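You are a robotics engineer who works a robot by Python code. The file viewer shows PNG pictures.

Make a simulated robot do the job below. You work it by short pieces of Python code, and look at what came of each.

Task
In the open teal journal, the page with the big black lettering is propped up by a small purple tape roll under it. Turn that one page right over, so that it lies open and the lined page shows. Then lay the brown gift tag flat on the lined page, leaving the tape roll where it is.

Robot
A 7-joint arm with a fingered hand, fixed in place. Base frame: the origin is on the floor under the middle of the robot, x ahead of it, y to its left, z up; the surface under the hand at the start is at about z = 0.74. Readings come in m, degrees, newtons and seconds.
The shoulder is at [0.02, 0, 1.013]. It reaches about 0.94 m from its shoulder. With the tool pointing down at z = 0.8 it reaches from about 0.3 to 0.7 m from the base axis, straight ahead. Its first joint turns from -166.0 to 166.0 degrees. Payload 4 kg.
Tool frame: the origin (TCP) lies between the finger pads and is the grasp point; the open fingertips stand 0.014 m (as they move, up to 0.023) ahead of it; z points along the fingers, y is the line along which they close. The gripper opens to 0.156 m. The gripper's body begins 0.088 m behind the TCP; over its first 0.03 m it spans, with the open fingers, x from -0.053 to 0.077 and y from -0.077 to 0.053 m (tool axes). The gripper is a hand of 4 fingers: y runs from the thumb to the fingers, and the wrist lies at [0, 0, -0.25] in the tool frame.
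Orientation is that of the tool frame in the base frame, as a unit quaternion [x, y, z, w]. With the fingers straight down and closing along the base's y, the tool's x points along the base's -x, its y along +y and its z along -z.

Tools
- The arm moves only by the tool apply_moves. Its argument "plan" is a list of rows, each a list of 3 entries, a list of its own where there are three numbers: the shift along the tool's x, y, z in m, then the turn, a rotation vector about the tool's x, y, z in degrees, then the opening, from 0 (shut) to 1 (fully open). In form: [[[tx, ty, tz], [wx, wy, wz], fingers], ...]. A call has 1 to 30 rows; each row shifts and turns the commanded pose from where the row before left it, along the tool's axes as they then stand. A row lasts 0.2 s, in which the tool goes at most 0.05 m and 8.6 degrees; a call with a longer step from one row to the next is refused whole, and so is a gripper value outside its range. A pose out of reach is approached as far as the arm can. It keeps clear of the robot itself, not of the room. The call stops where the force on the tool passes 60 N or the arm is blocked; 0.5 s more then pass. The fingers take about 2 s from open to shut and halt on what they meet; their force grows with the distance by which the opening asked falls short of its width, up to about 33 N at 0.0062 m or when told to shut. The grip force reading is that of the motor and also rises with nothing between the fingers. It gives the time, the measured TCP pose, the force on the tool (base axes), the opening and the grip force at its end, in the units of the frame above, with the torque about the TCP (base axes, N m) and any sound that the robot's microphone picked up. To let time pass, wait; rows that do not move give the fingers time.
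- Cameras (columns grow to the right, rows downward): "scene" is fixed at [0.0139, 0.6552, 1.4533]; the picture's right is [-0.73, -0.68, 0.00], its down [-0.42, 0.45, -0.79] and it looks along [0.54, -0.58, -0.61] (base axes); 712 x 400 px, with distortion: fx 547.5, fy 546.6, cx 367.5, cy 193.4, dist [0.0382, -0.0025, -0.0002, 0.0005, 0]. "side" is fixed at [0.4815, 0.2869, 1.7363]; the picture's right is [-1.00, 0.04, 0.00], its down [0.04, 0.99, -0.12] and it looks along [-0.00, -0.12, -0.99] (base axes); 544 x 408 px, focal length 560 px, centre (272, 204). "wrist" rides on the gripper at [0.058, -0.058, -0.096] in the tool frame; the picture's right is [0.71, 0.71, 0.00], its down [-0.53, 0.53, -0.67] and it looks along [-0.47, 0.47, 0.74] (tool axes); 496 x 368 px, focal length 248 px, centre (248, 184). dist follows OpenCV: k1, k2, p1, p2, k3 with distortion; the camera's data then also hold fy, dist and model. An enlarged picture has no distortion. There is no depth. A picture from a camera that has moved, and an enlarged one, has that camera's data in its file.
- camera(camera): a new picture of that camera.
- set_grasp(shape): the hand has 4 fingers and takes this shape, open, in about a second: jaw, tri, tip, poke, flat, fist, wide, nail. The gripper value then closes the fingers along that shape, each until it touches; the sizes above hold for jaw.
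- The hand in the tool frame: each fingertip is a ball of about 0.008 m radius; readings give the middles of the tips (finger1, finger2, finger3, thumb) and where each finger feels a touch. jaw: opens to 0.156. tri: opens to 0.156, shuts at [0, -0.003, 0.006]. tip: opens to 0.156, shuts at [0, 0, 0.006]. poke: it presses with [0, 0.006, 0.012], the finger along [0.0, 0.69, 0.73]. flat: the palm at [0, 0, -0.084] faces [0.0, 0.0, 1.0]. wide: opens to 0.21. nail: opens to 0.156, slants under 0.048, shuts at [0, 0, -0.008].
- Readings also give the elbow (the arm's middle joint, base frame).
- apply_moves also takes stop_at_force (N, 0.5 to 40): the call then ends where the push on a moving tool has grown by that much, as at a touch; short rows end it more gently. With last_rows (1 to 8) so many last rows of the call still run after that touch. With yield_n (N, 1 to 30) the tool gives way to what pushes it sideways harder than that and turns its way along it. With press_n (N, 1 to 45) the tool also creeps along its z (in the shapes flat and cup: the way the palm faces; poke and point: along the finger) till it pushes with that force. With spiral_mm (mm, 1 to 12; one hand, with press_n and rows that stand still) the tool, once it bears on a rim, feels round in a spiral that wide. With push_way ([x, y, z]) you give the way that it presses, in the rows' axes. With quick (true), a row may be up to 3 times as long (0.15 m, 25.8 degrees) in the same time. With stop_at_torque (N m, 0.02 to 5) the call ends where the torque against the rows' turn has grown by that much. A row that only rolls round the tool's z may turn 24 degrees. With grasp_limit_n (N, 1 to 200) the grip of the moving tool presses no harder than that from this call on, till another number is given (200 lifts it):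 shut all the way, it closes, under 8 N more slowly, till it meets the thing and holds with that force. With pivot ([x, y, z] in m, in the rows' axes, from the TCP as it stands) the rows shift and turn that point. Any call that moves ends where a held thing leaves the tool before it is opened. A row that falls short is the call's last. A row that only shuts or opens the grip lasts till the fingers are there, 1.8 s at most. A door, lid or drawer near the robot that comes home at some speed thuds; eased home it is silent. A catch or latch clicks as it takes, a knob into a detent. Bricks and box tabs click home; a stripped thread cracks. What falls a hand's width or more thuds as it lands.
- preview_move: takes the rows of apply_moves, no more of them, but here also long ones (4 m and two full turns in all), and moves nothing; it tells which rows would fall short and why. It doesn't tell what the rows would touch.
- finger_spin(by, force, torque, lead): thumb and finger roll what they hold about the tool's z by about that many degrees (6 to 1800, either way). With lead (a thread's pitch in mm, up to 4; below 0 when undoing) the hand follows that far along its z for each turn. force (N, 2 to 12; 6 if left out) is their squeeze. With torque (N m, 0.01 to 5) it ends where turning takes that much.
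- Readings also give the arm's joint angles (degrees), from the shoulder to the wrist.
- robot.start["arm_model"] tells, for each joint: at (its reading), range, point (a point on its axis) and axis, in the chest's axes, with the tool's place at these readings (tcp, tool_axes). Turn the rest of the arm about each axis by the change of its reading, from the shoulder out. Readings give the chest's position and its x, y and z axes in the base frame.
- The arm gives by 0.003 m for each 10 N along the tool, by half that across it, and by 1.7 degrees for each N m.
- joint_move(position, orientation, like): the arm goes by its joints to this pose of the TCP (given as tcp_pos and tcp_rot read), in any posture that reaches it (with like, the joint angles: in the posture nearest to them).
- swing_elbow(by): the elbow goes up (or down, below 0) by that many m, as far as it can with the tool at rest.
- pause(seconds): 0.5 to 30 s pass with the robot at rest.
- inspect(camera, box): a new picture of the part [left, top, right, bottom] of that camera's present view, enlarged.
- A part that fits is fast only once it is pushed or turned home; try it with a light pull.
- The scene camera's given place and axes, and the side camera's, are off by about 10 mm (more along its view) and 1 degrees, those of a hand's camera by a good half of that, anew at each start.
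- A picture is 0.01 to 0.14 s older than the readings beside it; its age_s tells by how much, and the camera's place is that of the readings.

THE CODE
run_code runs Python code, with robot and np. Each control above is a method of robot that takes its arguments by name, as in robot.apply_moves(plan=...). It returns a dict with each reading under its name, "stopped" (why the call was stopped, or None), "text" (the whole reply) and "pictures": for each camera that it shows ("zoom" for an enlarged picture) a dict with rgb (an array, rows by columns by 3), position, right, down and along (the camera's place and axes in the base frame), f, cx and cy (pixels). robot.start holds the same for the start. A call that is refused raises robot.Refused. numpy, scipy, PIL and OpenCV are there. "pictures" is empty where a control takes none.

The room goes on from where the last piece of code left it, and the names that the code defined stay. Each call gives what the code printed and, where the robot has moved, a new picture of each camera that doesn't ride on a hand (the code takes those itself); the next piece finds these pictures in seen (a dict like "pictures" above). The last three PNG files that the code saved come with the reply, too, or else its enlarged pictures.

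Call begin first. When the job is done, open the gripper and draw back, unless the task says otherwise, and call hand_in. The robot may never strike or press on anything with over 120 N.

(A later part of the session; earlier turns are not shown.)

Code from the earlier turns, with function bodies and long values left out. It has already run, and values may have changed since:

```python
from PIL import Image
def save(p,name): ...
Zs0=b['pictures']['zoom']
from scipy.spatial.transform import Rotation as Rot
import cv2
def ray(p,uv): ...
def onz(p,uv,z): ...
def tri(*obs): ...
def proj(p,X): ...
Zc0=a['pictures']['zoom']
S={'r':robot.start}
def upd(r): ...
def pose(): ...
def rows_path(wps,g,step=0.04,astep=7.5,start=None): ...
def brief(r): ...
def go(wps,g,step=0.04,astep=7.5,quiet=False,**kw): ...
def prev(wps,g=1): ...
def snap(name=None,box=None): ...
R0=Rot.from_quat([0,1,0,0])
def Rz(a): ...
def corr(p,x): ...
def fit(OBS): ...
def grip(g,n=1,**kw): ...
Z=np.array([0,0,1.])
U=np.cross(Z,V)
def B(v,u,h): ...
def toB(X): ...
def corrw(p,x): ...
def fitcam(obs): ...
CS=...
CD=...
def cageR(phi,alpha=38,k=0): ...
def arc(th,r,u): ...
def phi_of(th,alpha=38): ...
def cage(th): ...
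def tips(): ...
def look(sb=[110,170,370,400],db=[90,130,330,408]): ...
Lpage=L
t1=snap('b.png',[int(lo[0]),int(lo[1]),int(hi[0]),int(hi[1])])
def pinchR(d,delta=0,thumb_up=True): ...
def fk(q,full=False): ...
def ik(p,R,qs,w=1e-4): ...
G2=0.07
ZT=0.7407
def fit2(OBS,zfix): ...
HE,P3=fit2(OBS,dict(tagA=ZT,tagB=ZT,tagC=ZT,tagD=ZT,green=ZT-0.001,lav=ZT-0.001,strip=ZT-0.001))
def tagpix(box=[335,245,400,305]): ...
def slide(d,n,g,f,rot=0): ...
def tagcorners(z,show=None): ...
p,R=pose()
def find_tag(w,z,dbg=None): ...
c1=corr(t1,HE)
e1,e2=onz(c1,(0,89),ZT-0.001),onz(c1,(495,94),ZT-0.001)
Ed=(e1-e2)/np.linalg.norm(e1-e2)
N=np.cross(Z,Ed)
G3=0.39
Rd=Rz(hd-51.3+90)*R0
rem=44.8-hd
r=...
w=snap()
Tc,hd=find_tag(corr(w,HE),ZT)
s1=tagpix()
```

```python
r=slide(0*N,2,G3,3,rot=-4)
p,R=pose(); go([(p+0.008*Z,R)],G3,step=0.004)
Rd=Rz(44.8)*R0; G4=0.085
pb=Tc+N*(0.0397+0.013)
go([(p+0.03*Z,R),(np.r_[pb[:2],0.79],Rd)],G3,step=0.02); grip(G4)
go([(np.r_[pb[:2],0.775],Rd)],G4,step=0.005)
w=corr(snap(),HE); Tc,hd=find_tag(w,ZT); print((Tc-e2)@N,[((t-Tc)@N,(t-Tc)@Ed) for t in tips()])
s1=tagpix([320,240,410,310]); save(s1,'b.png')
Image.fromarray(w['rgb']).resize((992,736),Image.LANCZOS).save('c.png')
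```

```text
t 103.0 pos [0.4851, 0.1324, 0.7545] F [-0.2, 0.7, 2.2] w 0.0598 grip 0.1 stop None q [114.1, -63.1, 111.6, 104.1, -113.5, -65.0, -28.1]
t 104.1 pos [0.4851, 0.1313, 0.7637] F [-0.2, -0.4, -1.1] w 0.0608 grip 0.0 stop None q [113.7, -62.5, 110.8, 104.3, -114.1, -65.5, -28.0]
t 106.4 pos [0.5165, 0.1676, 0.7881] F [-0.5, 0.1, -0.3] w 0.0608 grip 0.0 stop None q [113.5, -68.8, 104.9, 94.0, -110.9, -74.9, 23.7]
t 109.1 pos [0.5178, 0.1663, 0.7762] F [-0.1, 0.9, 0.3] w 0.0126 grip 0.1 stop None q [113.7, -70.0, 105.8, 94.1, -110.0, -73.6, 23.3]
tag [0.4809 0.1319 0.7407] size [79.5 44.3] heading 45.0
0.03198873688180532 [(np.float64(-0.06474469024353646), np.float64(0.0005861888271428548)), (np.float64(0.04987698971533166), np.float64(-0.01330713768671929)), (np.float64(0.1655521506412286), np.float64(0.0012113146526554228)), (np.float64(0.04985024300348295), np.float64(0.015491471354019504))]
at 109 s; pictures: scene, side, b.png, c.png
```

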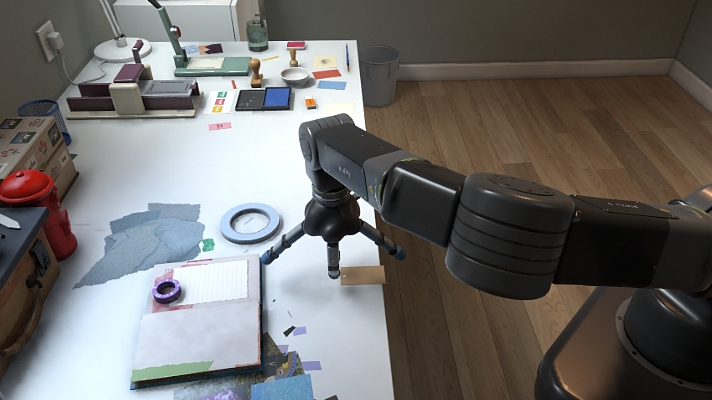

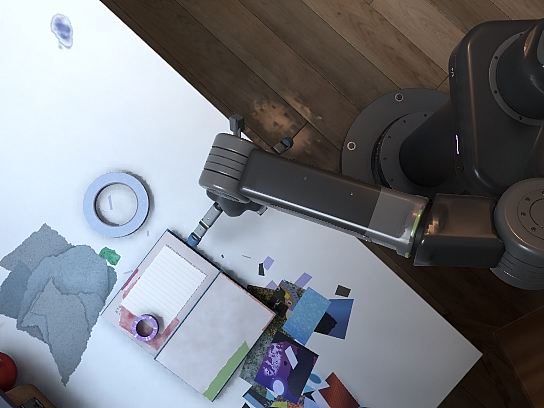

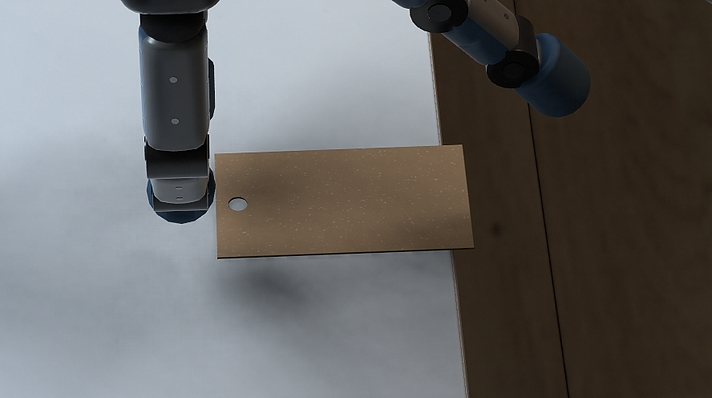

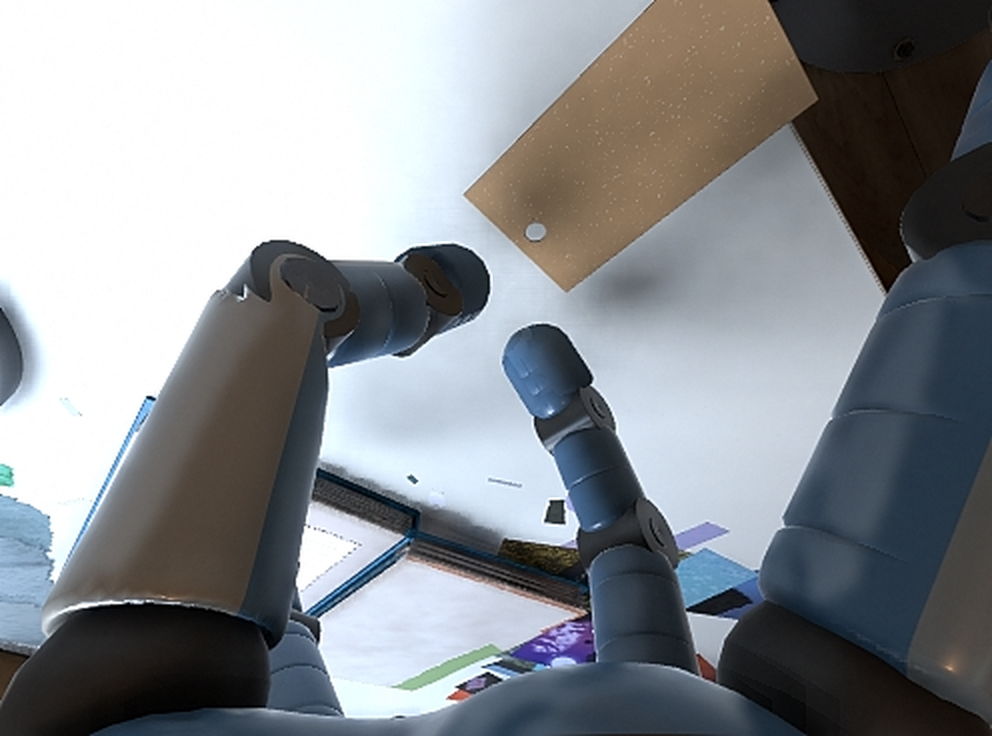

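```python
pb=Tc+N*(0.0397+0.009)
go([(np.r_[pb[:2],0.762],Rd)],G4,step=0.005)
go([(np.r_[pb[:2],0.7575],Rd)],G4,step=0.002,stop_at_force=4)
r=grip(G4,6,press_n=4); print(r.get('touch'),[((t-Tc)@N,(t-Tc)@Ed) for t in tips()])
r=slide(-0.021*N,21,G4,4); print(r.get('touch'))
w=corr(snap(),HE); Tc,hd=find_tag(w,ZT); print((Tc-e2)@N,[((t-Tc)@N,(t-Tc)@Ed) for t in tips()])
s1=tagpix([320,240,410,310]); save(s1,'b.png')
Image.fromarray(w['rgb']).resize((992,736),Image.LANCZOS).save('c.png')
```

```text
t 110.0 pos [0.5165, 0.1656, 0.7614] F [0.5, 0.4, -0.7] w 0.0126 grip 0.1 stop None q [114.4, -70.1, 107.7, 94.5, -109.6, -72.1, 22.3]
t 111.0 pos [0.5155, 0.1677, 0.7571] F [0.6, 0.0, 0.1] w 0.0126 grip 0.1 stop None q [114.1, -70.2, 108.0, 95.2, -108.8, -71.3, 22.4]
[None, [0.0018, 0.0137, 0.0147], None, [0.0023, -0.016, 0.0152]] [(np.float64(-0.06713216255753185), np.float64(-0.0027715919329916665)), (np.float64(0.04843667725547744), np.float64(-0.016130323203456854)), (np.float64(0.1631680867049641), np.float64(-0.002579113297581053)), (np.float64(0.047665283022658), np.float64(0.011767626508737727))]
t 117.0 pos [0.5003, 0.1533, 0.7543] F [2.0, 1.9, 5.8] w 0.0132 grip 0.0 stop None q [112.7, -69.4, 107.6, 99.8, -108.1, -70.1, 19.2]
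[None, None, None, [0.0019, -0.0151, 0.0145]]
tag [0.4673 0.1209 0.7407] size [78.7 40.8] heading 75.3
0.014592235881089159 [(np.float64(-0.06902299408450371), np.float64(-0.00015712820935951557)), (np.float64(0.04649553417887749), np.float64(-0.013666060809857024)), (np.float64(0.1612783313002568), np.float64(-0.0003904633581927041)), (np.float64(0.04577532840346028), np.float64(0.014233423840149468))]
at 117 s; pictures: scene, side, b.png, c.png
```

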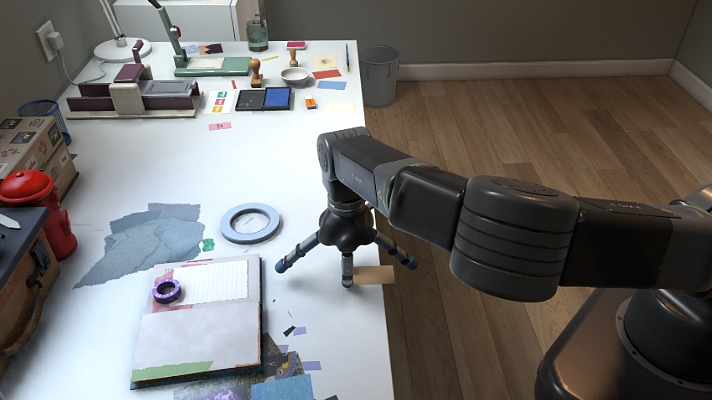

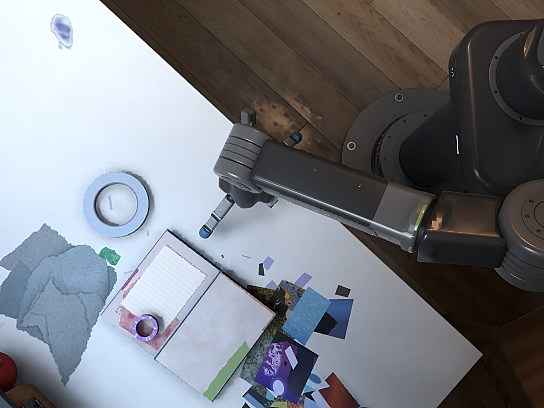

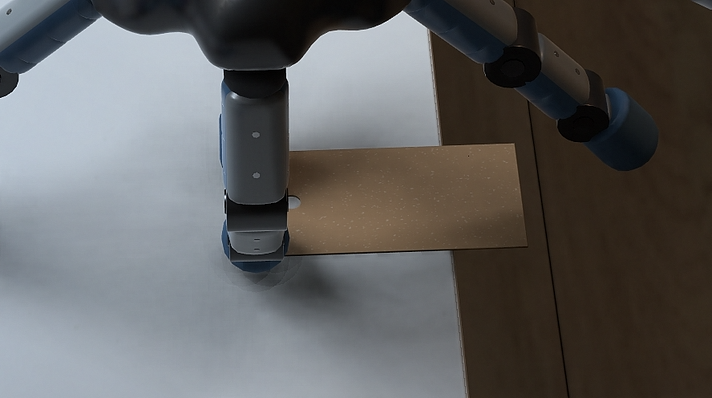

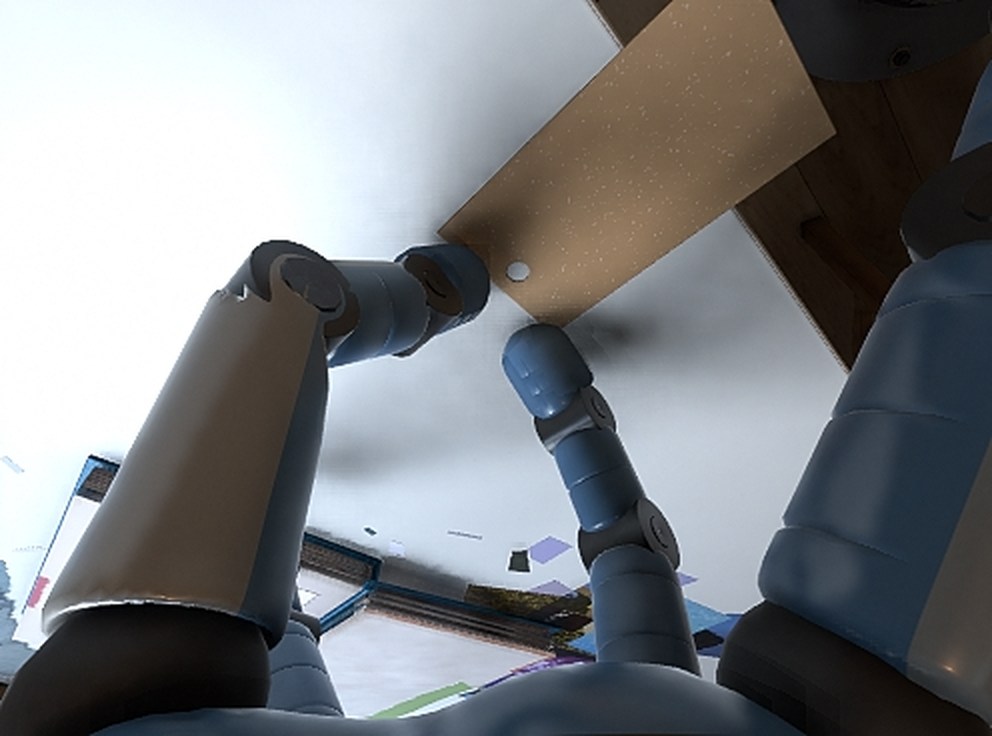

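```python
r=slide(-0.005*N,6,G4,4)
r=slide(0.005*N,3,G4,2)
p,R=pose(); go([(p+0.008*Z+0.002*N,R)],G4,step=0.004)
go([(p+0.06*Z,R)],G4,step=0.02); grip(0.7)
go([(p+0.06*Z-0.04*N,R)],0.7,step=0.02)
w=corr(snap(),HE); Tc,hd=find_tag(w,ZT); print((Tc-e2)@N)
s1=tagpix([320,240,410,310]); save(s1,'b.png')
Image.fromarray(w['rgb']).resize((992,736),Image.LANCZOS).save('c.png')
```

```text
t 118.5 pos [0.4966, 0.1489, 0.755] F [1.1, 0.9, 3.8] w 0.0138 grip 0.0 stop None q [112.4, -69.1, 107.4, 100.8, -108.1, -70.0, 18.6]
t 119.6 pos [0.5009, 0.1521, 0.7556] F [0.3, -0.1, 2.1] w 0.0139 grip 0.0 stop None q [112.7, -69.3, 107.5, 99.8, -108.2, -70.3, 19.3]
t 120.8 pos [0.5015, 0.153, 0.764] F [0.1, -0.3, -0.4] w 0.013 grip 0.1 stop None q [112.6, -68.8, 106.8, 99.4, -108.8, -71.1, 19.7]
t 121.8 pos [0.5003, 0.1533, 0.8146] F [0.2, 0.4, 1.3] w 0.013 grip 0.0 stop None q [110.9, -65.3, 101.8, 99.0, -112.9, -75.5, 21.0]
t 124.6 pos [0.4727, 0.1231, 0.8146] F [-0.4, 0.5, 0.3] w 0.109 grip 0.1 stop None q [108.2, -63.6, 99.8, 107.0, -113.5, -73.7, 16.0]
tag [0.4655 0.1153 0.7407] size [79.8 45.3] heading 44.3
0.009310304747506604
at 125 s; pictures: scene, side, b.png, c.png
```

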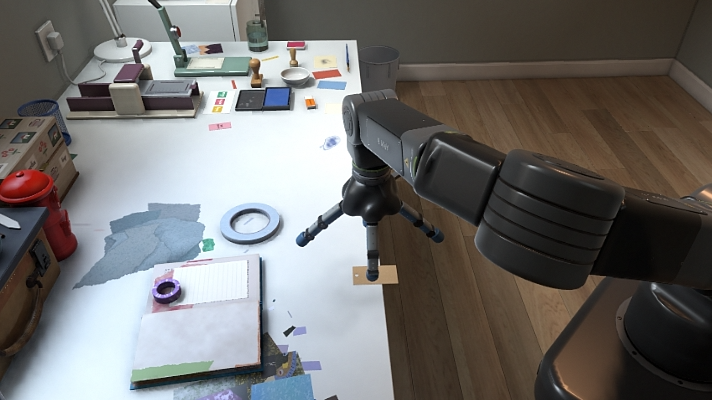

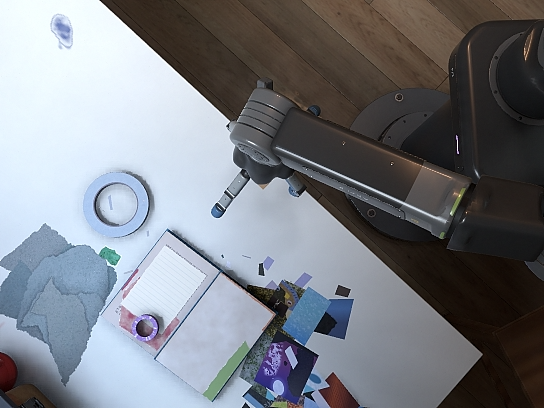

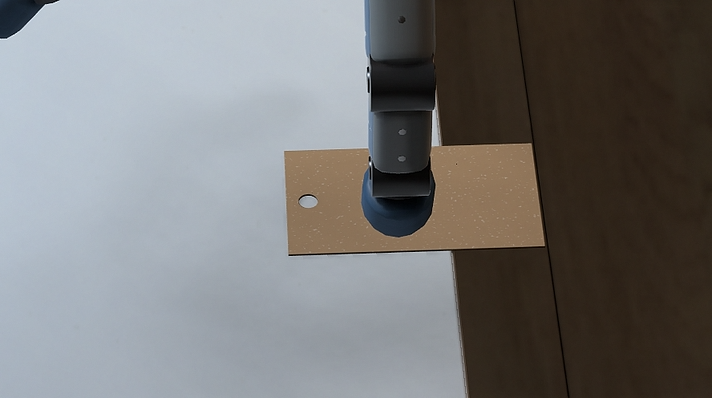

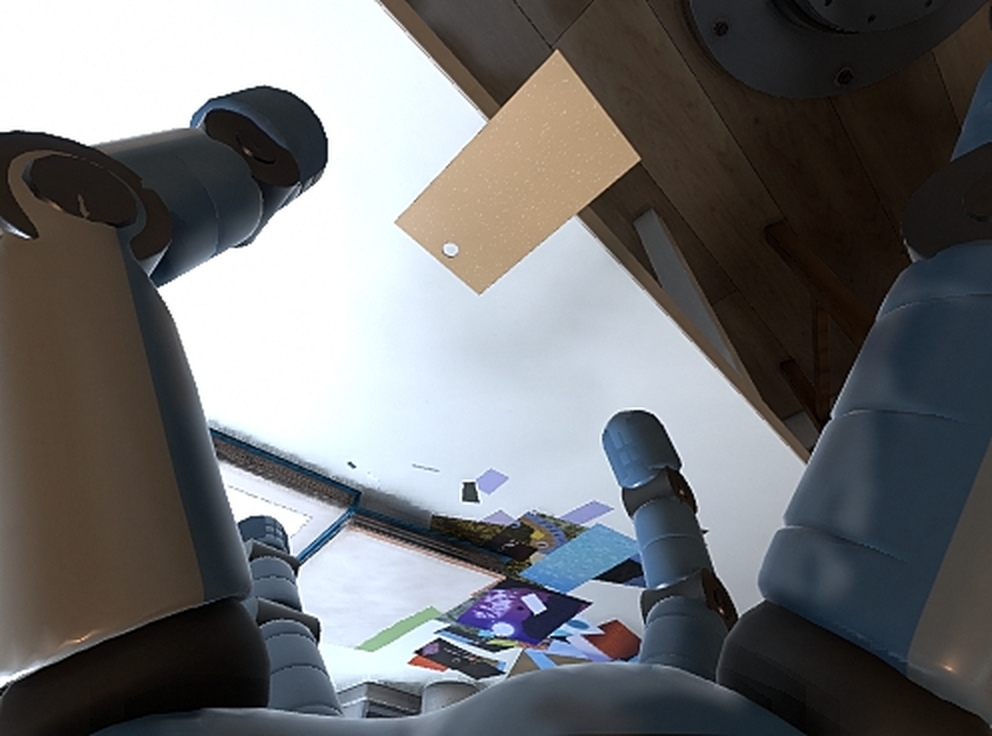

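```python
Tend=Tc-0.0397*N
def pinch_pose(pt,d,delta,tu=True):
    R=pinchR(d,delta,tu); return (np.array(pt)-R.apply([0,0,0.006]),R)
PP=Tend+0.0125*N; PP[2]=ZT-0.0005; print(PP,(PP-e2)@N)
for tu in (True,False):
  for d in (4,7,10):
    wps=[pinch_pose(PP-0.03*N+0.12*Z,N,89,tu),pinch_pose(PP-0.035*N+0.04*Z,N,45,tu),pinch_pose(PP-0.03*N,N,d,tu),pinch_pose(PP,N,d,tu),pinch_pose(PP+0.03*Z,N,d,tu),pinch_pose(PP+0.09*Z+0.05*N,N,25,tu),pinch_pose(B(0.06,0.04,0.04),U,35,tu)]
    print(tu,d); prev(wps,0.2)
for d in (0,5,10):
    q=np.array(S['r']['joint angles'])
    for wp in [pinch_pose(PP-0.03*N+0.12*Z,N,89,True),pinch_pose(PP-0.035*N+0.04*Z,N,45,True),pinch_pose(PP-0.03*N,N,d,True),pinch_pose(PP,N,d,True)]:
        q,e=ik(*wp,q); print(d,q.round(0),round(e,4),fk(q,True)[2][3].round(2))
```

```text
[0.4462 0.0961 0.7402] -0.01788969525249338
True 4
would fall short: row 4, 5, 6 (row 4: joint 3, 6, 7 at its end (1 is at the shoulder); short by 0.007 m and 7.0 degrees; another posture of the arm reaches the last pose)
fingertips at the last pose, as now bent (base frame): [[0.712, 0.212, 0.804], [0.608, 0.267, 0.744], [0.531, 0.355, 0.805], [0.652, 0.322, 0.846]]
True 7
would fall short: row 4, 5 (row 4: joint 3, 6 at its end (1 is at the shoulder); short by 0.005 m and 4.0 degrees; another posture of the arm reaches the last pose)
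fingertips at the last pose, as now bent (base frame): [[0.712, 0.212, 0.804], [0.608, 0.267, 0.744], [0.532, 0.355, 0.805], [0.652, 0.322, 0.846]]
True 10
every row is in reach
fingertips at the last pose, as now bent (base frame): [[0.711, 0.212, 0.804], [0.608, 0.267, 0.744], [0.531, 0.355, 0.805], [0.652, 0.322, 0.846]]
False 4
would fall short: row 3, 4, 5 (row 3: joint 3, 6 at its end (1 is at the shoulder); short by 0.008 m and 7.0 degrees; another posture of the arm reaches the last pose)
fingertips at the last pose, as now bent (base frame): [[0.531, 0.355, 0.805], [0.652, 0.322, 0.846], [0.712, 0.212, 0.804], [0.608, 0.267, 0.744]]
False 7
would fall short: row 3, 4 (row 3: joint 3, 6 at its end (1 is at the shoulder); short by 0.005 m and 4.0 degrees; another posture of the arm reaches the last pose)
fingertips at the last pose, as now bent (base frame): [[0.532, 0.355, 0.805], [0.653, 0.322, 0.846], [0.712, 0.212, 0.804], [0.608, 0.267, 0.744]]
False 10
every row is in reach
fingertips at the last pose, as now bent (base frame): [[0.531, 0.355, 0.805], [0.652, 0.322, 0.846], [0.712, 0.212, 0.804], [0.608, 0.267, 0.744]]
0 [ 106.  -35.  104.  118. -139.  -59.  -68.] 0.0001 [0.11 0.17 1.28]
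0 [ 126.  -48.  114.  144.  -63.  -75. -142.] 0.0001 [0.19 0.18 1.22]
0 [ 162.  -71.  147.  133.  -46. -115. -171.] 0.1892 [0.33 0.08 1.09]
0 [ 156.  -72.  147.  131.  -37. -115. -166.] 0.158 [0.32 0.11 1.08]
5 [ 106.  -35.  104.  118. -139.  -59.  -68.] 0.0001 [0.11 0.17 1.28]
5 [ 126.  -48.  114.  144.  -63.  -75. -142.] 0.0001 [0.19 0.18 1.22]
5 [ 161.  -71.  147.  134.  -44. -115. -171.] 0.1052 [0.33 0.08 1.09]
5 [ 155.  -72.  147.  132.  -36. -115. -166.] 0.0729 [0.32 0.12 1.08]
10 [ 106.  -35.  104.  118. -139.  -59.  -68.] 0.0001 [0.11 0.17 1.28]
10 [ 126.  -48.  114.  144.  -63.  -75. -142.] 0.0001 [0.19 0.18 1.22]
10 [ 160.  -71.  147.  135.  -42. -115. -170.] 0.0214 [0.32 0.09 1.09]
10 [ 155.  -71.  147.  133.  -35. -114. -166.] 0.0 [0.32 0.12 1.09]
at 125 s; pictures: scene, side
```

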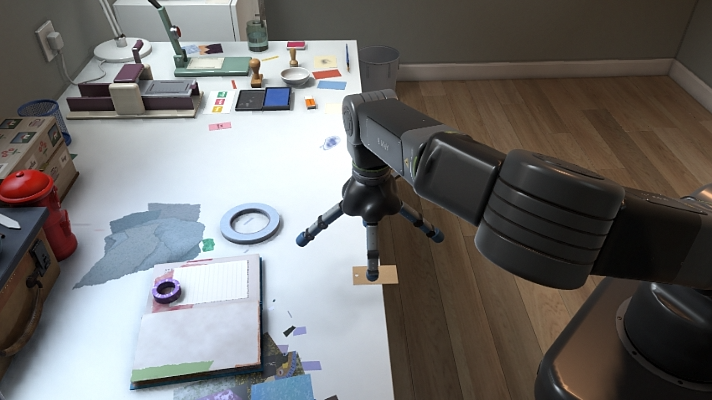

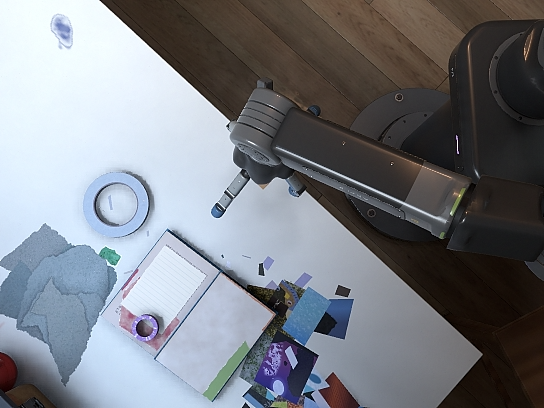

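```python
G5=0.17; DL=12
go([pinch_pose(PP-0.01*N+0.13*Z,N,89.9)],G5)
go([pinch_pose(PP-0.035*N+0.06*Z,N,55),pinch_pose(PP-0.04*N+0.015*Z,N,35)],G5,step=0.02,astep=5)
go([pinch_pose(PP-0.035*N+0.001*Z,N,14)],G5,step=0.01,astep=3)
go([pinch_pose(PP-0.035*N+0.001*Z,N,14)],G5,step=0.01,astep=3)
def toT(X): d=np.array(X)-PP; return np.array([d@N,d@Ed,d@Z])
print(S['r']['text']); print([toT(t) for t in tips()], np.degrees((pinchR(N,0).inv()*pose()[1]).as_rotvec()))
w=corr(snap(),HE); s1=tagpix([320,220,480,330]); save(s1,'b.png')
Image.fromarray(w['rgb']).resize((992,736),Image.LANCZOS).save('c.png')
```

```text
t 127.7 pos [0.4404, 0.0887, 0.8762] F [-0.2, 0.3, -0.3] w 0.0266 grip 0.2 stop None q [105.4, -42.3, 100.2, 113.2, -133.4, -66.4, -69.7]
t 130.5 pos [0.4115, 0.0653, 0.7595] F [-0.6, 0.6, -0.1] w 0.0266 grip 0.0 stop None q [142.7, -51.6, 129.8, 144.9, -53.5, -85.4, -157.1]
t 132.6 pos [0.4182, 0.0657, 0.745] F [0.4, -0.1, 0.2] w 0.0266 grip 0.0 stop None q [155.5, -71.2, 143.0, 136.8, -40.0, -115.3, -166.7]
t 133.2 pos [0.417, 0.0688, 0.7408] F [0.0, 0.0, 0.1] w 0.0266 grip 0.1 stop None q [155.4, -71.6, 143.6, 136.8, -39.5, -115.3, -167.0]
clock: 133.2
tcp_pos: [0.417, 0.0688, 0.7408]
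tcp_rot: [0.727, -0.302, 0.237, -0.569]
wrist_force: [0.0, 0.0, 0.1]
ft_torque: [-0.01, -0.04, 0.02]
width: 0.0266
grip_force: 0.1
shape: tip
fingertips: [[0.1129, -0.0002, -0.0104], [0.0002, 0.0209, 0.0059], [-0.1155, -0.0005, -0.0119], [0.0006, -0.0202, 0.005]]
joint angles: [155.4, -71.6, 143.6, 136.8, -39.5, -115.3, -167.0]
elbow: [0.3193, 0.1142, 1.0884]
joints allow a turn about the tool's z of: [340.0, 0.0]
chest position: [-0.0006, 0.0, 1.0128]
chest axes: [[1.0, 0.0, 0.0], [0.0, 1.0, 0.0], [0.0, 0.0, 1.0]]
[array([-0.0499,  0.1117,  0.0034]), array([-0.0392, -0.001 , -0.0211]), array([-0.0514, -0.1167,  0.0038]), array([-0.0302, -0.0006,  0.019 ])] [-13.8797  -0.0213  -0.056 ]
at 133 s; pictures: scene, side, b.png, c.png
```

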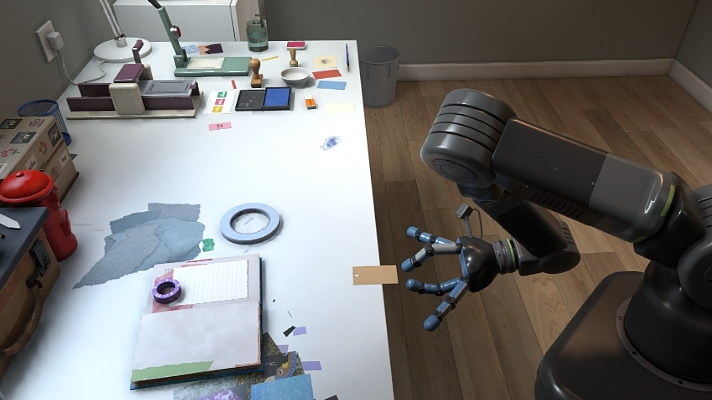

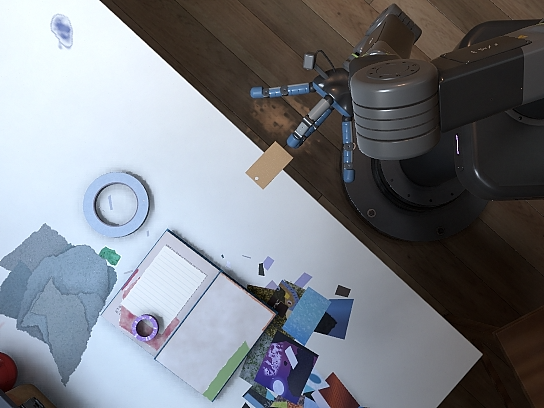

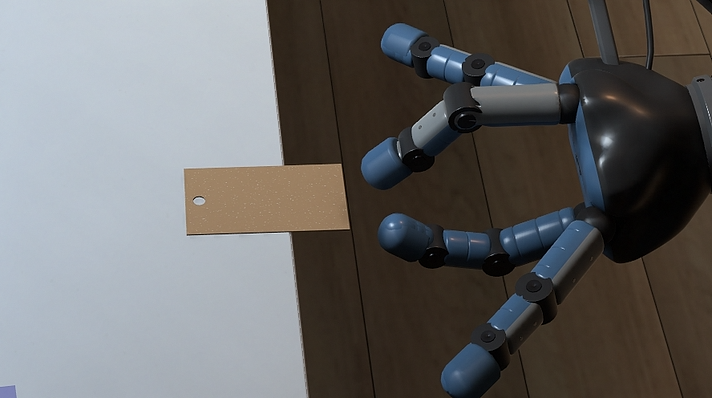

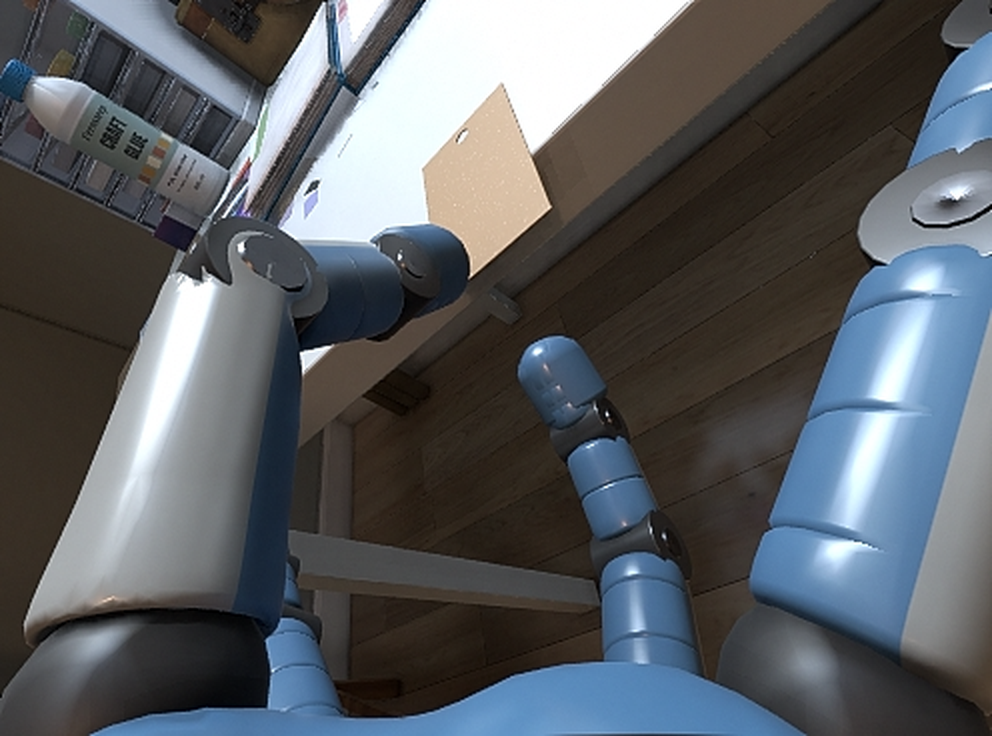

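```python
for uv in ((502,83),(423,170),(551,207)): print(toT(onz(w,np.array(uv)/2,ZT)))
go([pinch_pose(PP-0.018*N+0.0012*Z,N,13)],G5,step=0.004,astep=3,stop_at_force=4)
go([pinch_pose(PP+0.0012*Z,N,11)],G5,step=0.003,astep=3,stop_at_force=4)
print([toT(t) for t in tips()], np.degrees((pinchR(N,0).inv()*pose()[1]).as_rotvec()))
w=corr(snap(),HE); s1=tagpix([340,240,440,310]); save(s1,'b.png')
save(robot.inspect(camera='side',box=[235,120,325,195])['pictures']['zoom'],'a.png')
Image.fromarray(w['rgb']).resize((992,736),Image.LANCZOS).save('c.png')
```

```text
[0.0606 0.0254 0.0005]
[ 0.0606 -0.0182  0.0005]
[-0.0167  0.0252  0.0005]
t 134.6 pos [0.4285, 0.0787, 0.7422] F [0.8, -0.3, -1.0] w 0.0266 grip 0.0 stop None q [153.4, -71.0, 143.7, 135.9, -37.1, -114.0, -165.0]
t 136.4 pos [0.4417, 0.092, 0.7423] F [0.9, 0.4, -0.7] w 0.0266 grip 0.1 stop None q [151.0, -72.5, 144.2, 133.4, -32.7, -114.7, -162.0]
[array([-0.016 ,  0.1127,  0.0038]), array([-0.0042, -0.0001, -0.0195]), array([-0.0179, -0.1157,  0.0054]), array([0.0027, 0.0004, 0.021 ])] [-11.0085  -0.1461   0.2549]
at 136 s; pictures: scene, side, b.png, a.png, c.png
```

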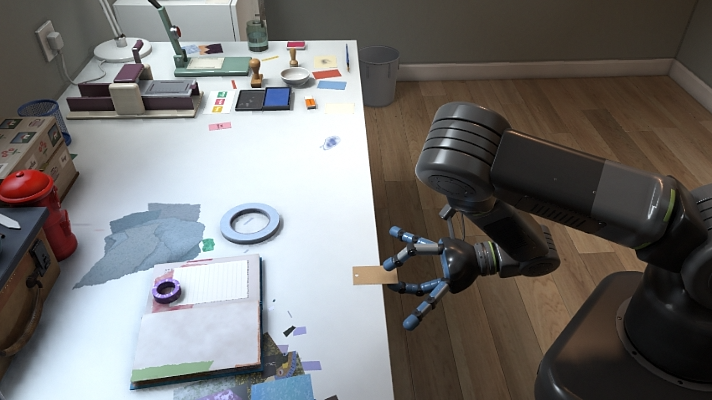

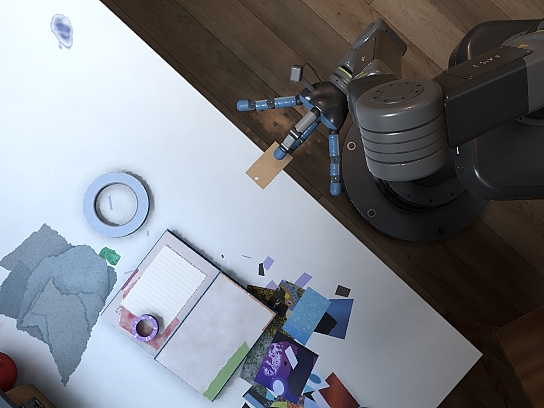

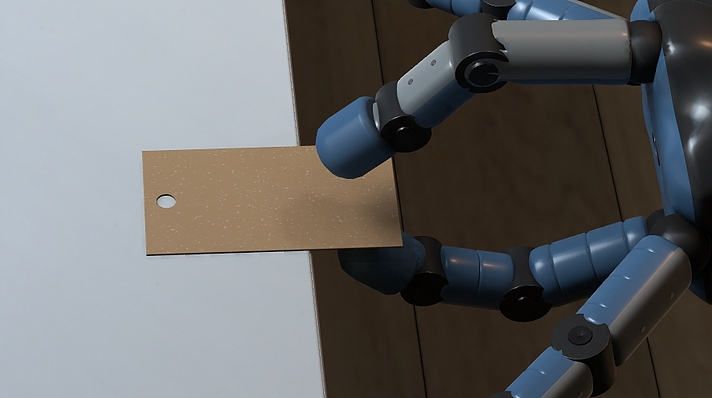

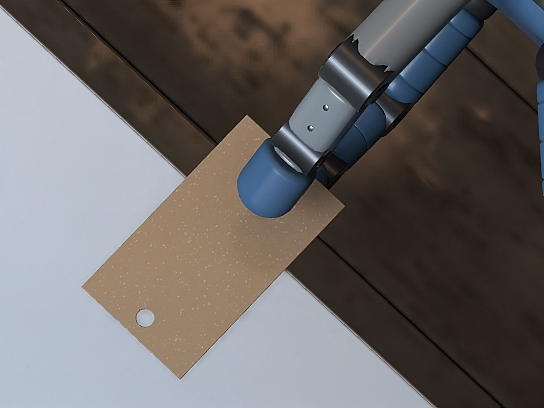

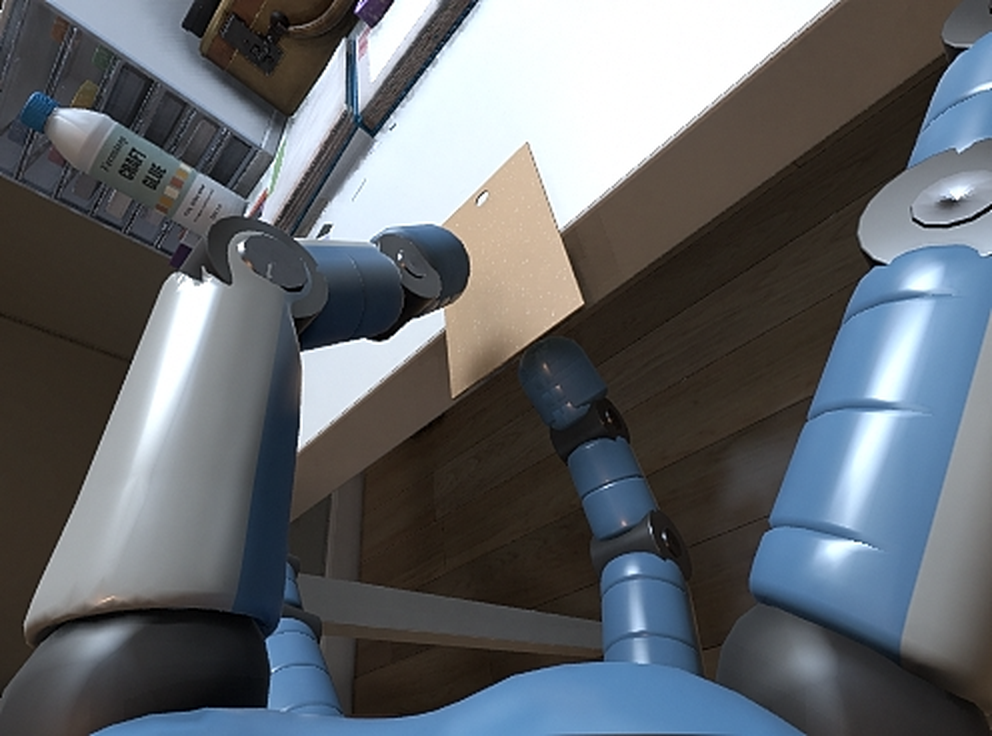

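```python
go([pinch_pose(PP+0.002*N+0.0008*Ed+0.0012*Z,N,10.5)],G5,step=0.003,astep=3)
for g in (0.13,0.09,0.055): r=grip(g,1,grasp_limit_n=8)
print(r['text']); print([toT(t) for t in tips()])
w=corr(snap(),HE); s1=tagpix([340,240,440,310]); save(s1,'b.png')
snap('c.png',[190,60,330,220]);
```

```text
t 137.0 pos [0.445, 0.0932, 0.7433] F [0.5, -0.1, -0.2] w 0.0266 grip 0.1 stop None q [151.2, -72.7, 144.4, 132.9, -32.5, -115.0, -161.9]
clock: 140.2
tcp_pos: [0.4451, 0.0935, 0.7434]
tcp_rot: [0.71, -0.296, 0.244, -0.591]
wrist_force: [-0.4, -0.8, 0.4]
mean force: [0.38, 0.3, 0.11]
ft_torque: [0.01, -0.03, -0.01]
width: 0.0089
grip_force: 8.3
shape: tip
fingertips: [[0.1105, -0.0003, -0.0091], [0.0, 0.007, 0.0026], [-0.1096, -0.0009, -0.0068], [-0.0001, -0.0093, 0.0043]]
touch: [-, [-0.0003, 0.0006, 0.0014], -, [0.0005, -0.0017, 0.005]]
joint angles: [151.2, -72.7, 144.5, 132.9, -32.5, -114.9, -161.9]
elbow: [0.3108, 0.137, 1.0816]
joints allow a turn about the tool's z of: [330.0, -10.0]
chest position: [-0.0006, 0.0, 1.0128]
chest axes: [[1.0, 0.0, 0.0], [0.0, 1.0, 0.0], [0.0, 0.0, 1.0]]
stopped in row 1: the held thing left the tool; the commanded pose is now the measured one
[array([-0.0113,  0.1116,  0.0048]), array([-0.0013,  0.0011, -0.0042]), array([-0.0093, -0.1085,  0.0057]), array([0.0033, 0.001 , 0.0116])]
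at 140 s; pictures: scene, side, b.png, c.png
```

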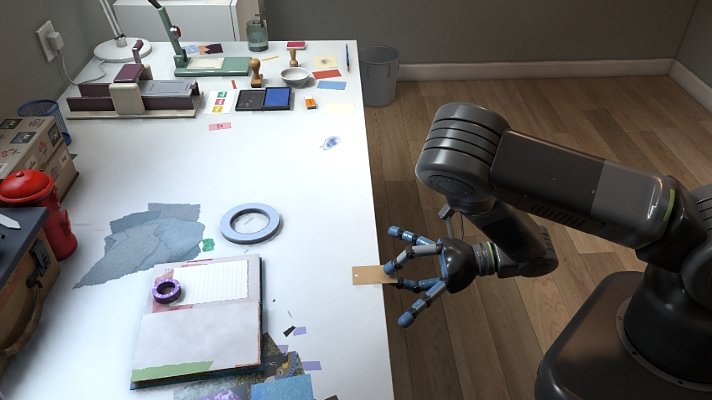

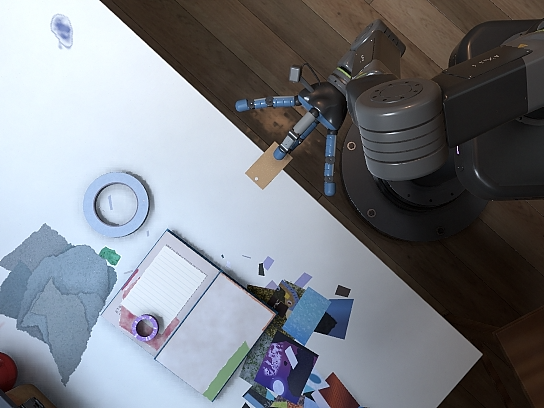

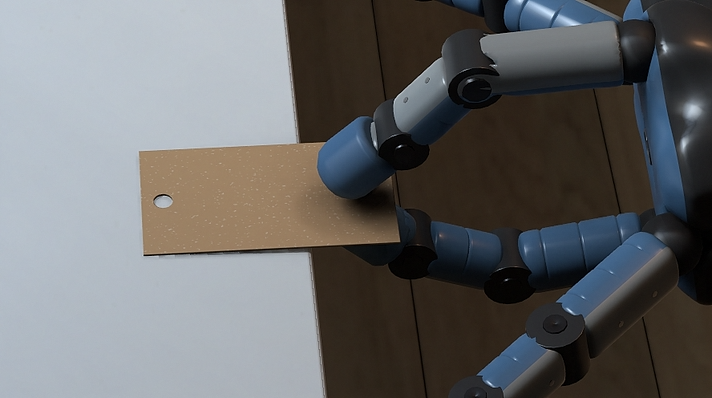

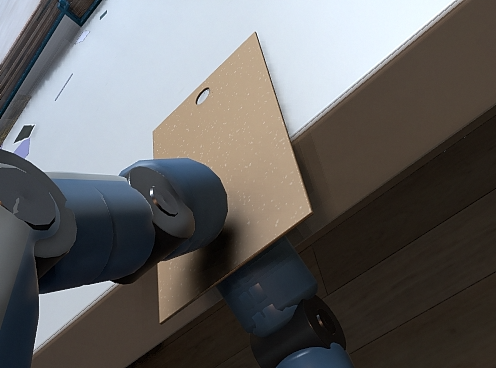

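```python
r=grip(0.0,3,grasp_limit_n=8); print(r['text'])
p,R=pose()
r=go([(p+0.02*Z,R)],0.0,step=0.003); print(r['text'])
s1=tagpix([340,230,440,300]); save(s1,'b.png')
snap('c.png',[190,60,330,220]);
```

```text
clock: 141.2
tcp_pos: [0.4451, 0.0934, 0.7434]
tcp_rot: [0.71, -0.296, 0.244, -0.591]
wrist_force: [0.4, 0.9, 0.1]
mean force: [0.0, 0.15, 0.03]
ft_torque: [0.01, -0.03, 0.0]
width: 0.0083
grip_force: 8.1
shape: tip
fingertips: [[0.0906, 0.0005, 0.0047], [-0.0006, 0.0049, 0.0026], [-0.0918, -0.001, 0.0048], [-0.0002, -0.0074, 0.0039]]
touch: [-, [-0.0006, -0.0005, 0.0015], -, [-0.0008, -0.0021, 0.0048]]
joint angles: [151.2, -72.7, 144.5, 132.9, -32.5, -115.0, -161.9]
elbow: [0.3108, 0.137, 1.0816]
joints allow a turn about the tool's z of: [330.0, -10.0]
chest position: [-0.0006, 0.0, 1.0128]
chest axes: [[1.0, 0.0, 0.0], [0.0, 1.0, 0.0], [0.0, 0.0, 1.0]]
t 143.0 pos [0.4445, 0.093, 0.7627] F [-0.3, 0.4, -0.7] w 0.0082 grip 8.3 stop None q [149.5, -69.8, 142.1, 135.2, -33.4, -114.8, -160.5]
clock: 143.0
tcp_pos: [0.4445, 0.093, 0.7627]
tcp_rot: [0.71, -0.296, 0.244, -0.591]
wrist_force: [-0.3, 0.4, -0.7]
ft_torque: [0.0, 0.01, -0.01]
width: 0.0082
grip_force: 8.3
shape: tip
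fingertips: [[0.0902, 0.0, 0.0056], [-0.0006, 0.0049, 0.0026], [-0.0895, 0.0004, 0.0038], [-0.0002, -0.0074, 0.0039]]
touch: [-, [0.0003, -0.0011, 0.0041], -, [-0.0001, -0.0026, 0.0045]]
joint angles: [149.5, -69.8, 142.1, 135.2, -33.4, -114.8, -160.5]
elbow: [0.3047, 0.1392, 1.0984]
joints allow a turn about the tool's z of: [330.0, -10.0]
chest position: [-0.0006, 0.0, 1.0128]
chest axes: [[1.0, 0.0, 0.0], [0.0, 1.0, 0.0], [0.0, 0.0, 1.0]]
at 143 s; pictures: scene, side, b.png, c.png
```

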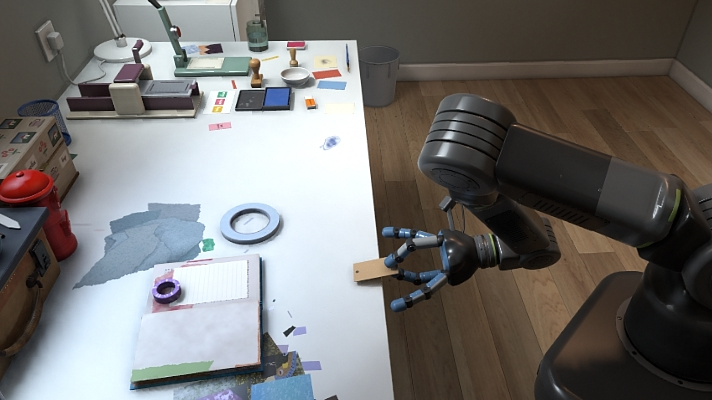

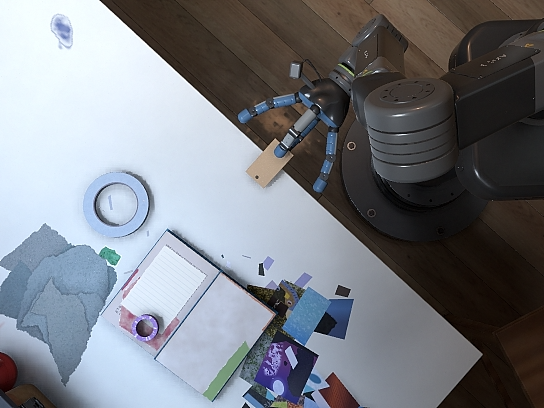

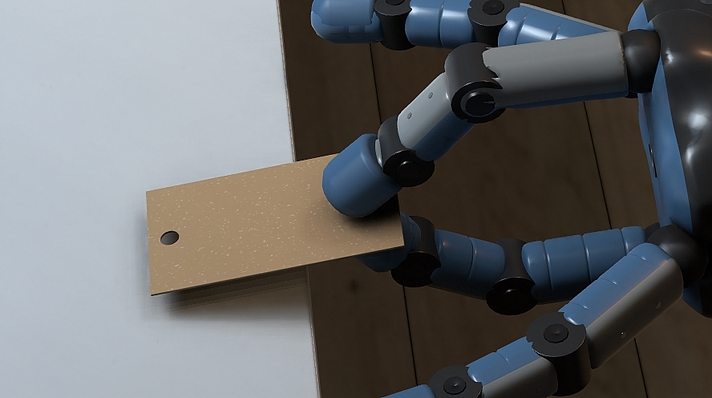

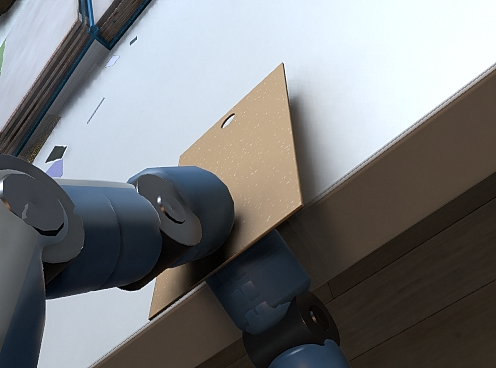

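```python
go([pinch_pose(PP+0.004*N+0.055*Z,N,16),pinch_pose(PP+0.03*N+0.08*Z,N,24),pinch_pose(PP+0.08*N+0.08*Z,N,28)],0.0,step=0.008,astep=2)
print(S['r']['text'])
p,R=pose()
sc=corrw(robot.camera(camera='scene')['pictures']['scene'],CS); c_=proj(sc,p)
s1=tagpix([int(c_[0]-65),int(c_[1]-30),int(c_[0]+55),int(c_[1]+45)]); save(s1,'a.png')
sd=corrw(robot.camera(camera='side')['pictures']['side'],CD); c_=proj(sd,p)
d1=corrw(robot.inspect(camera='side',box=[int(c_[0]-60),int(c_[1]-35),int(c_[0]+40),int(c_[1]+50)])['pictures']['zoom'],CD); save(d1,'b.png')
wz=corr(snap('c.png',[190,60,330,220]),HE)
```

```text
t 146.9 pos [0.4992, 0.1495, 0.8236] F [-0.6, 0.1, -0.1] w 0.0067 grip 7.9 stop None q [123.1, -52.2, 120.7, 135.9, -43.2, -81.4, -138.3]
clock: 146.9
tcp_pos: [0.4992, 0.1495, 0.8236]
tcp_rot: [0.791, -0.331, 0.199, -0.475]
wrist_force: [-0.6, 0.1, -0.1]
ft_torque: [0.02, -0.02, 0.01]
width: 0.0067
grip_force: 7.9
shape: tip
fingertips: [[0.0902, 0.0, 0.0056], [-0.0006, 0.0049, 0.0026], [-0.0891, 0.0005, 0.0057], [-0.0002, -0.0074, 0.0039]]
touch: [-, [-0.0004, -0.0008, 0.0045], -, [-0.0005, -0.0013, 0.0043]]
joint angles: [123.1, -52.2, 120.7, 135.9, -43.2, -81.4, -138.3]
elbow: [0.1912, 0.2104, 1.1978]
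joints allow a turn about the tool's z of: [320.0, -60.0]
chest position: [-0.0006, 0.0, 1.0128]
chest axes: [[1.0, 0.0, 0.0], [0.0, 1.0, 0.0], [0.0, 0.0, 1.0]]
at 147 s; pictures: scene, side, a.png, b.png, c.png
```

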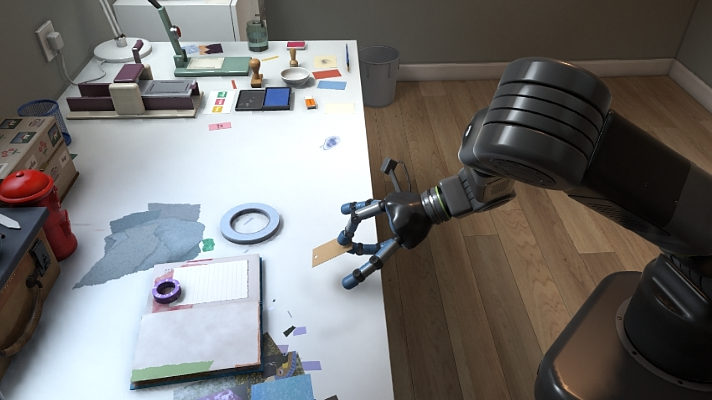

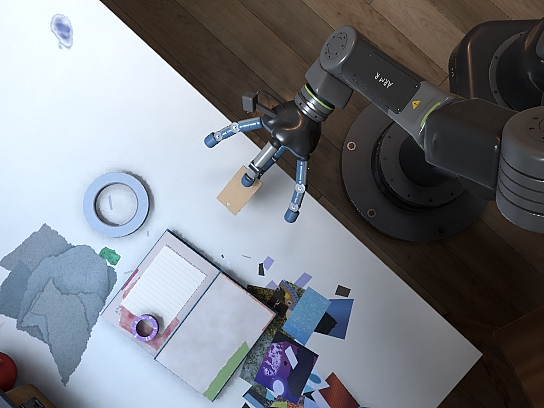

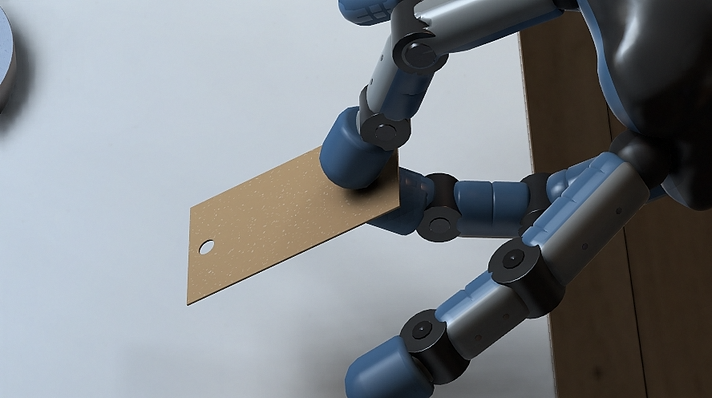

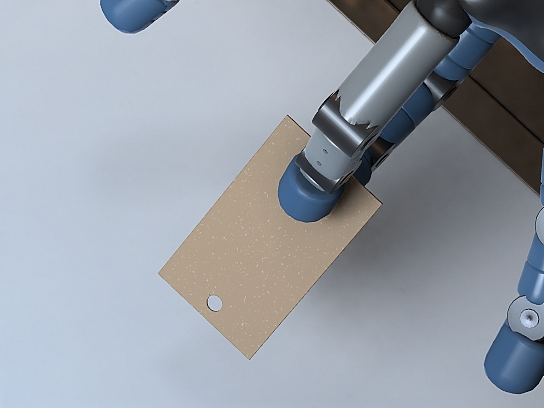

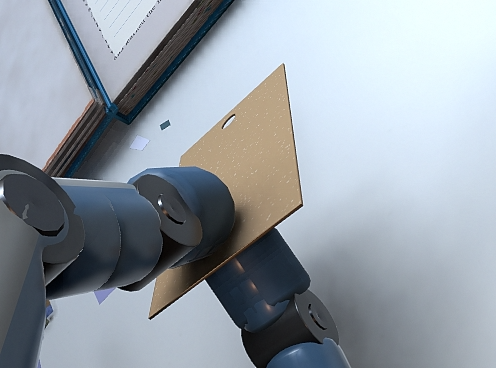

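```python
CSo,CDo=CS.copy(),CD.copy()
CS=fitcam([(Zc0,uv,P3[k]) for k,uv in dict(free_bot=(444,65),sp_bot=(451,201),left_bot=(455,323),tagA=(672,113),tagB=(702,173),tagC=(655,186),tagD=(627,124),green=(482,201),strip=(514,228)).items()])
CD=fitcam([(Zs0,uv,P3[k]) for k,uv in dict(free_bot=(293,54),sp_bot=(434,154),cover_bot=(292,37),green=(442,112),lav=(239,50),strip=(507,113)).items()])
def recal(p,old,new):
    q=dict(p); dR=Rot.from_rotvec(new[3:])*Rot.from_rotvec(old[3:]).inv(); q['position']=p['position']-old[:3]+new[:3]
    for k in ('right','down','along'): q[k]=dR.apply(p[k])
    return q
s1n,d1n=recal(s1,CSo,CS),recal(d1,CDo,CD)
p,R=pose(); tl=lambda X:R.inv().apply(X-p)
for k,(a_,b_,c_) in dict(fr=((190,207),(159,273),(283,64)),fl=((187,304),(250,359),(180,158)),nl=((399,206),(382,204),(149,318))).items():
    X,e=tri((s1n,a_),(d1n,b_),(wz,c_)); X2,e2_=tri((s1n,a_),(d1n,b_)); print(k,tl(X),e,tl(X2),e2_)
def onplane(c,uv,p0,n): o,d=ray(c,uv); return o+d*((p0-o)@n)/(d@n)
xt=R.apply([1,0,0])
for k,uv in dict(th_dist=(386,133),th_kn=(418,55),f_dist=(440,227)).items(): print(k,tl(onplane(s1n,uv,p-0.008*xt,xt)))
O=P3['sp_bot'].copy(); O[2]=0.756; V=P3['lined_bot']-P3['left_bot']; V[2]=0; V/=np.linalg.norm(V); U=np.cross(Z,V)
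Ls,Ld=recal(Lpage[0],CSo,CS),recal(Lpage[1],CDo,CD)
X,e=tri((Ls,(228,201)),(Ld,(176,288))); print('roll top',toB(X),e)
for uv in ((207,168),(267,212),(200,300),(145,252)): print('lined',toB(onz(Ld,uv,0.756)))
print('roll rim',toB(onz(Ld,(176,270),X[2]))-toB(X))
```

```text
[ 0.0039 -0.0036 -0.0007] [-0.7741 -0.147  -1.3379] [ 0.8 -0.2  1.9  0.7 -0.6  0.1  0.   0.2  0.2 -0.5 -0.5 -0.7 -0.1  0.1
  0.2 -0.3 -1.1  0.5]
[-0.0059 -0.0003  0.0016] [ 1.0136  0.4287 -0.2852] [ 0.1 -0.5  0.7 -0.9  0.1 -0.6 -0.2  0.2 -0.3  0.9 -0.2  1.3]
fr [0.0225 0.0035 0.0715] [0.0012, 0.0011, 0.0008] [0.0211 0.0012 0.0705] [0.0005, 0.0005]
fl [-0.0226  0.0036  0.0718] [0.0008, 0.0006, 0.0005] [-0.0234  0.0021  0.0711] [0.0004, 0.0004]
nl [-0.0226  0.0007 -0.0075] [0.0008, 0.001, 0.0006] [-0.0238 -0.0011 -0.0083] [0.0003, 0.0003]
th_dist [-0.008  -0.0176 -0.0128]
th_kn [-0.008  -0.0407 -0.0368]
f_dist [-0.008   0.0267 -0.0084]
roll top [0.0446 0.1508 0.0149] [0.0015, 0.0015]
lined [0.1037 0.0202 0.    ]
lined [0.015  0.0185 0.    ]
lined [0.0153 0.1466 0.    ]
lined [0.1012 0.1416 0.    ]
roll rim [ 0.0128 -0.0176  0.    ]
at 147 s; pictures: none, as the robot has not moved
```

```python
FE=np.array([0,0.003,0.0715])
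def place_pose(v,u,h,delta):
    R=pinchR(U,delta,True); return (B(v,u,h)-R.apply(FE),R)
go([place_pose(0.060,0.0,0.045,30),place_pose(0.060,0.103,0.035,30)],0.0,step=0.01,astep=2)
go([place_pose(0.060,0.103,0.008,30)],0.0,step=0.004,stop_at_force=4)
p,R=pose(); print(toB(p+R.apply(FE)),[toB(t) for t in tips()],S['r'].get('touch'))
L=look(sb=[140,215,330,335],db=[100,200,260,345])
```

```text
t 151.6 pos [0.6319, 0.2968, 0.8289] F [0.3, -0.3, -0.2] w 0.0064 grip 8.3 stop None q [123.4, -59.9, 125.9, 101.6, -47.3, -62.1, -118.1]
t 153.6 pos [0.6334, 0.296, 0.8027] F [-0.8, 0.2, 0.3] w 0.0064 grip 8.0 stop None q [124.2, -63.4, 127.2, 100.5, -43.8, -62.7, -120.2]
[0.0614 0.1034 0.0085] [array([0.1515, 0.0478, 0.0442]), array([0.0607, 0.0427, 0.0412]), array([-0.0278,  0.0476,  0.0432]), array([0.0611, 0.05  , 0.0512])] [None, [-0.0002, -0.001, 0.0034], None, [-0.0005, -0.0021, 0.0044]]
at 154 s; pictures: scene, side, a.png, b.png, c.png
```

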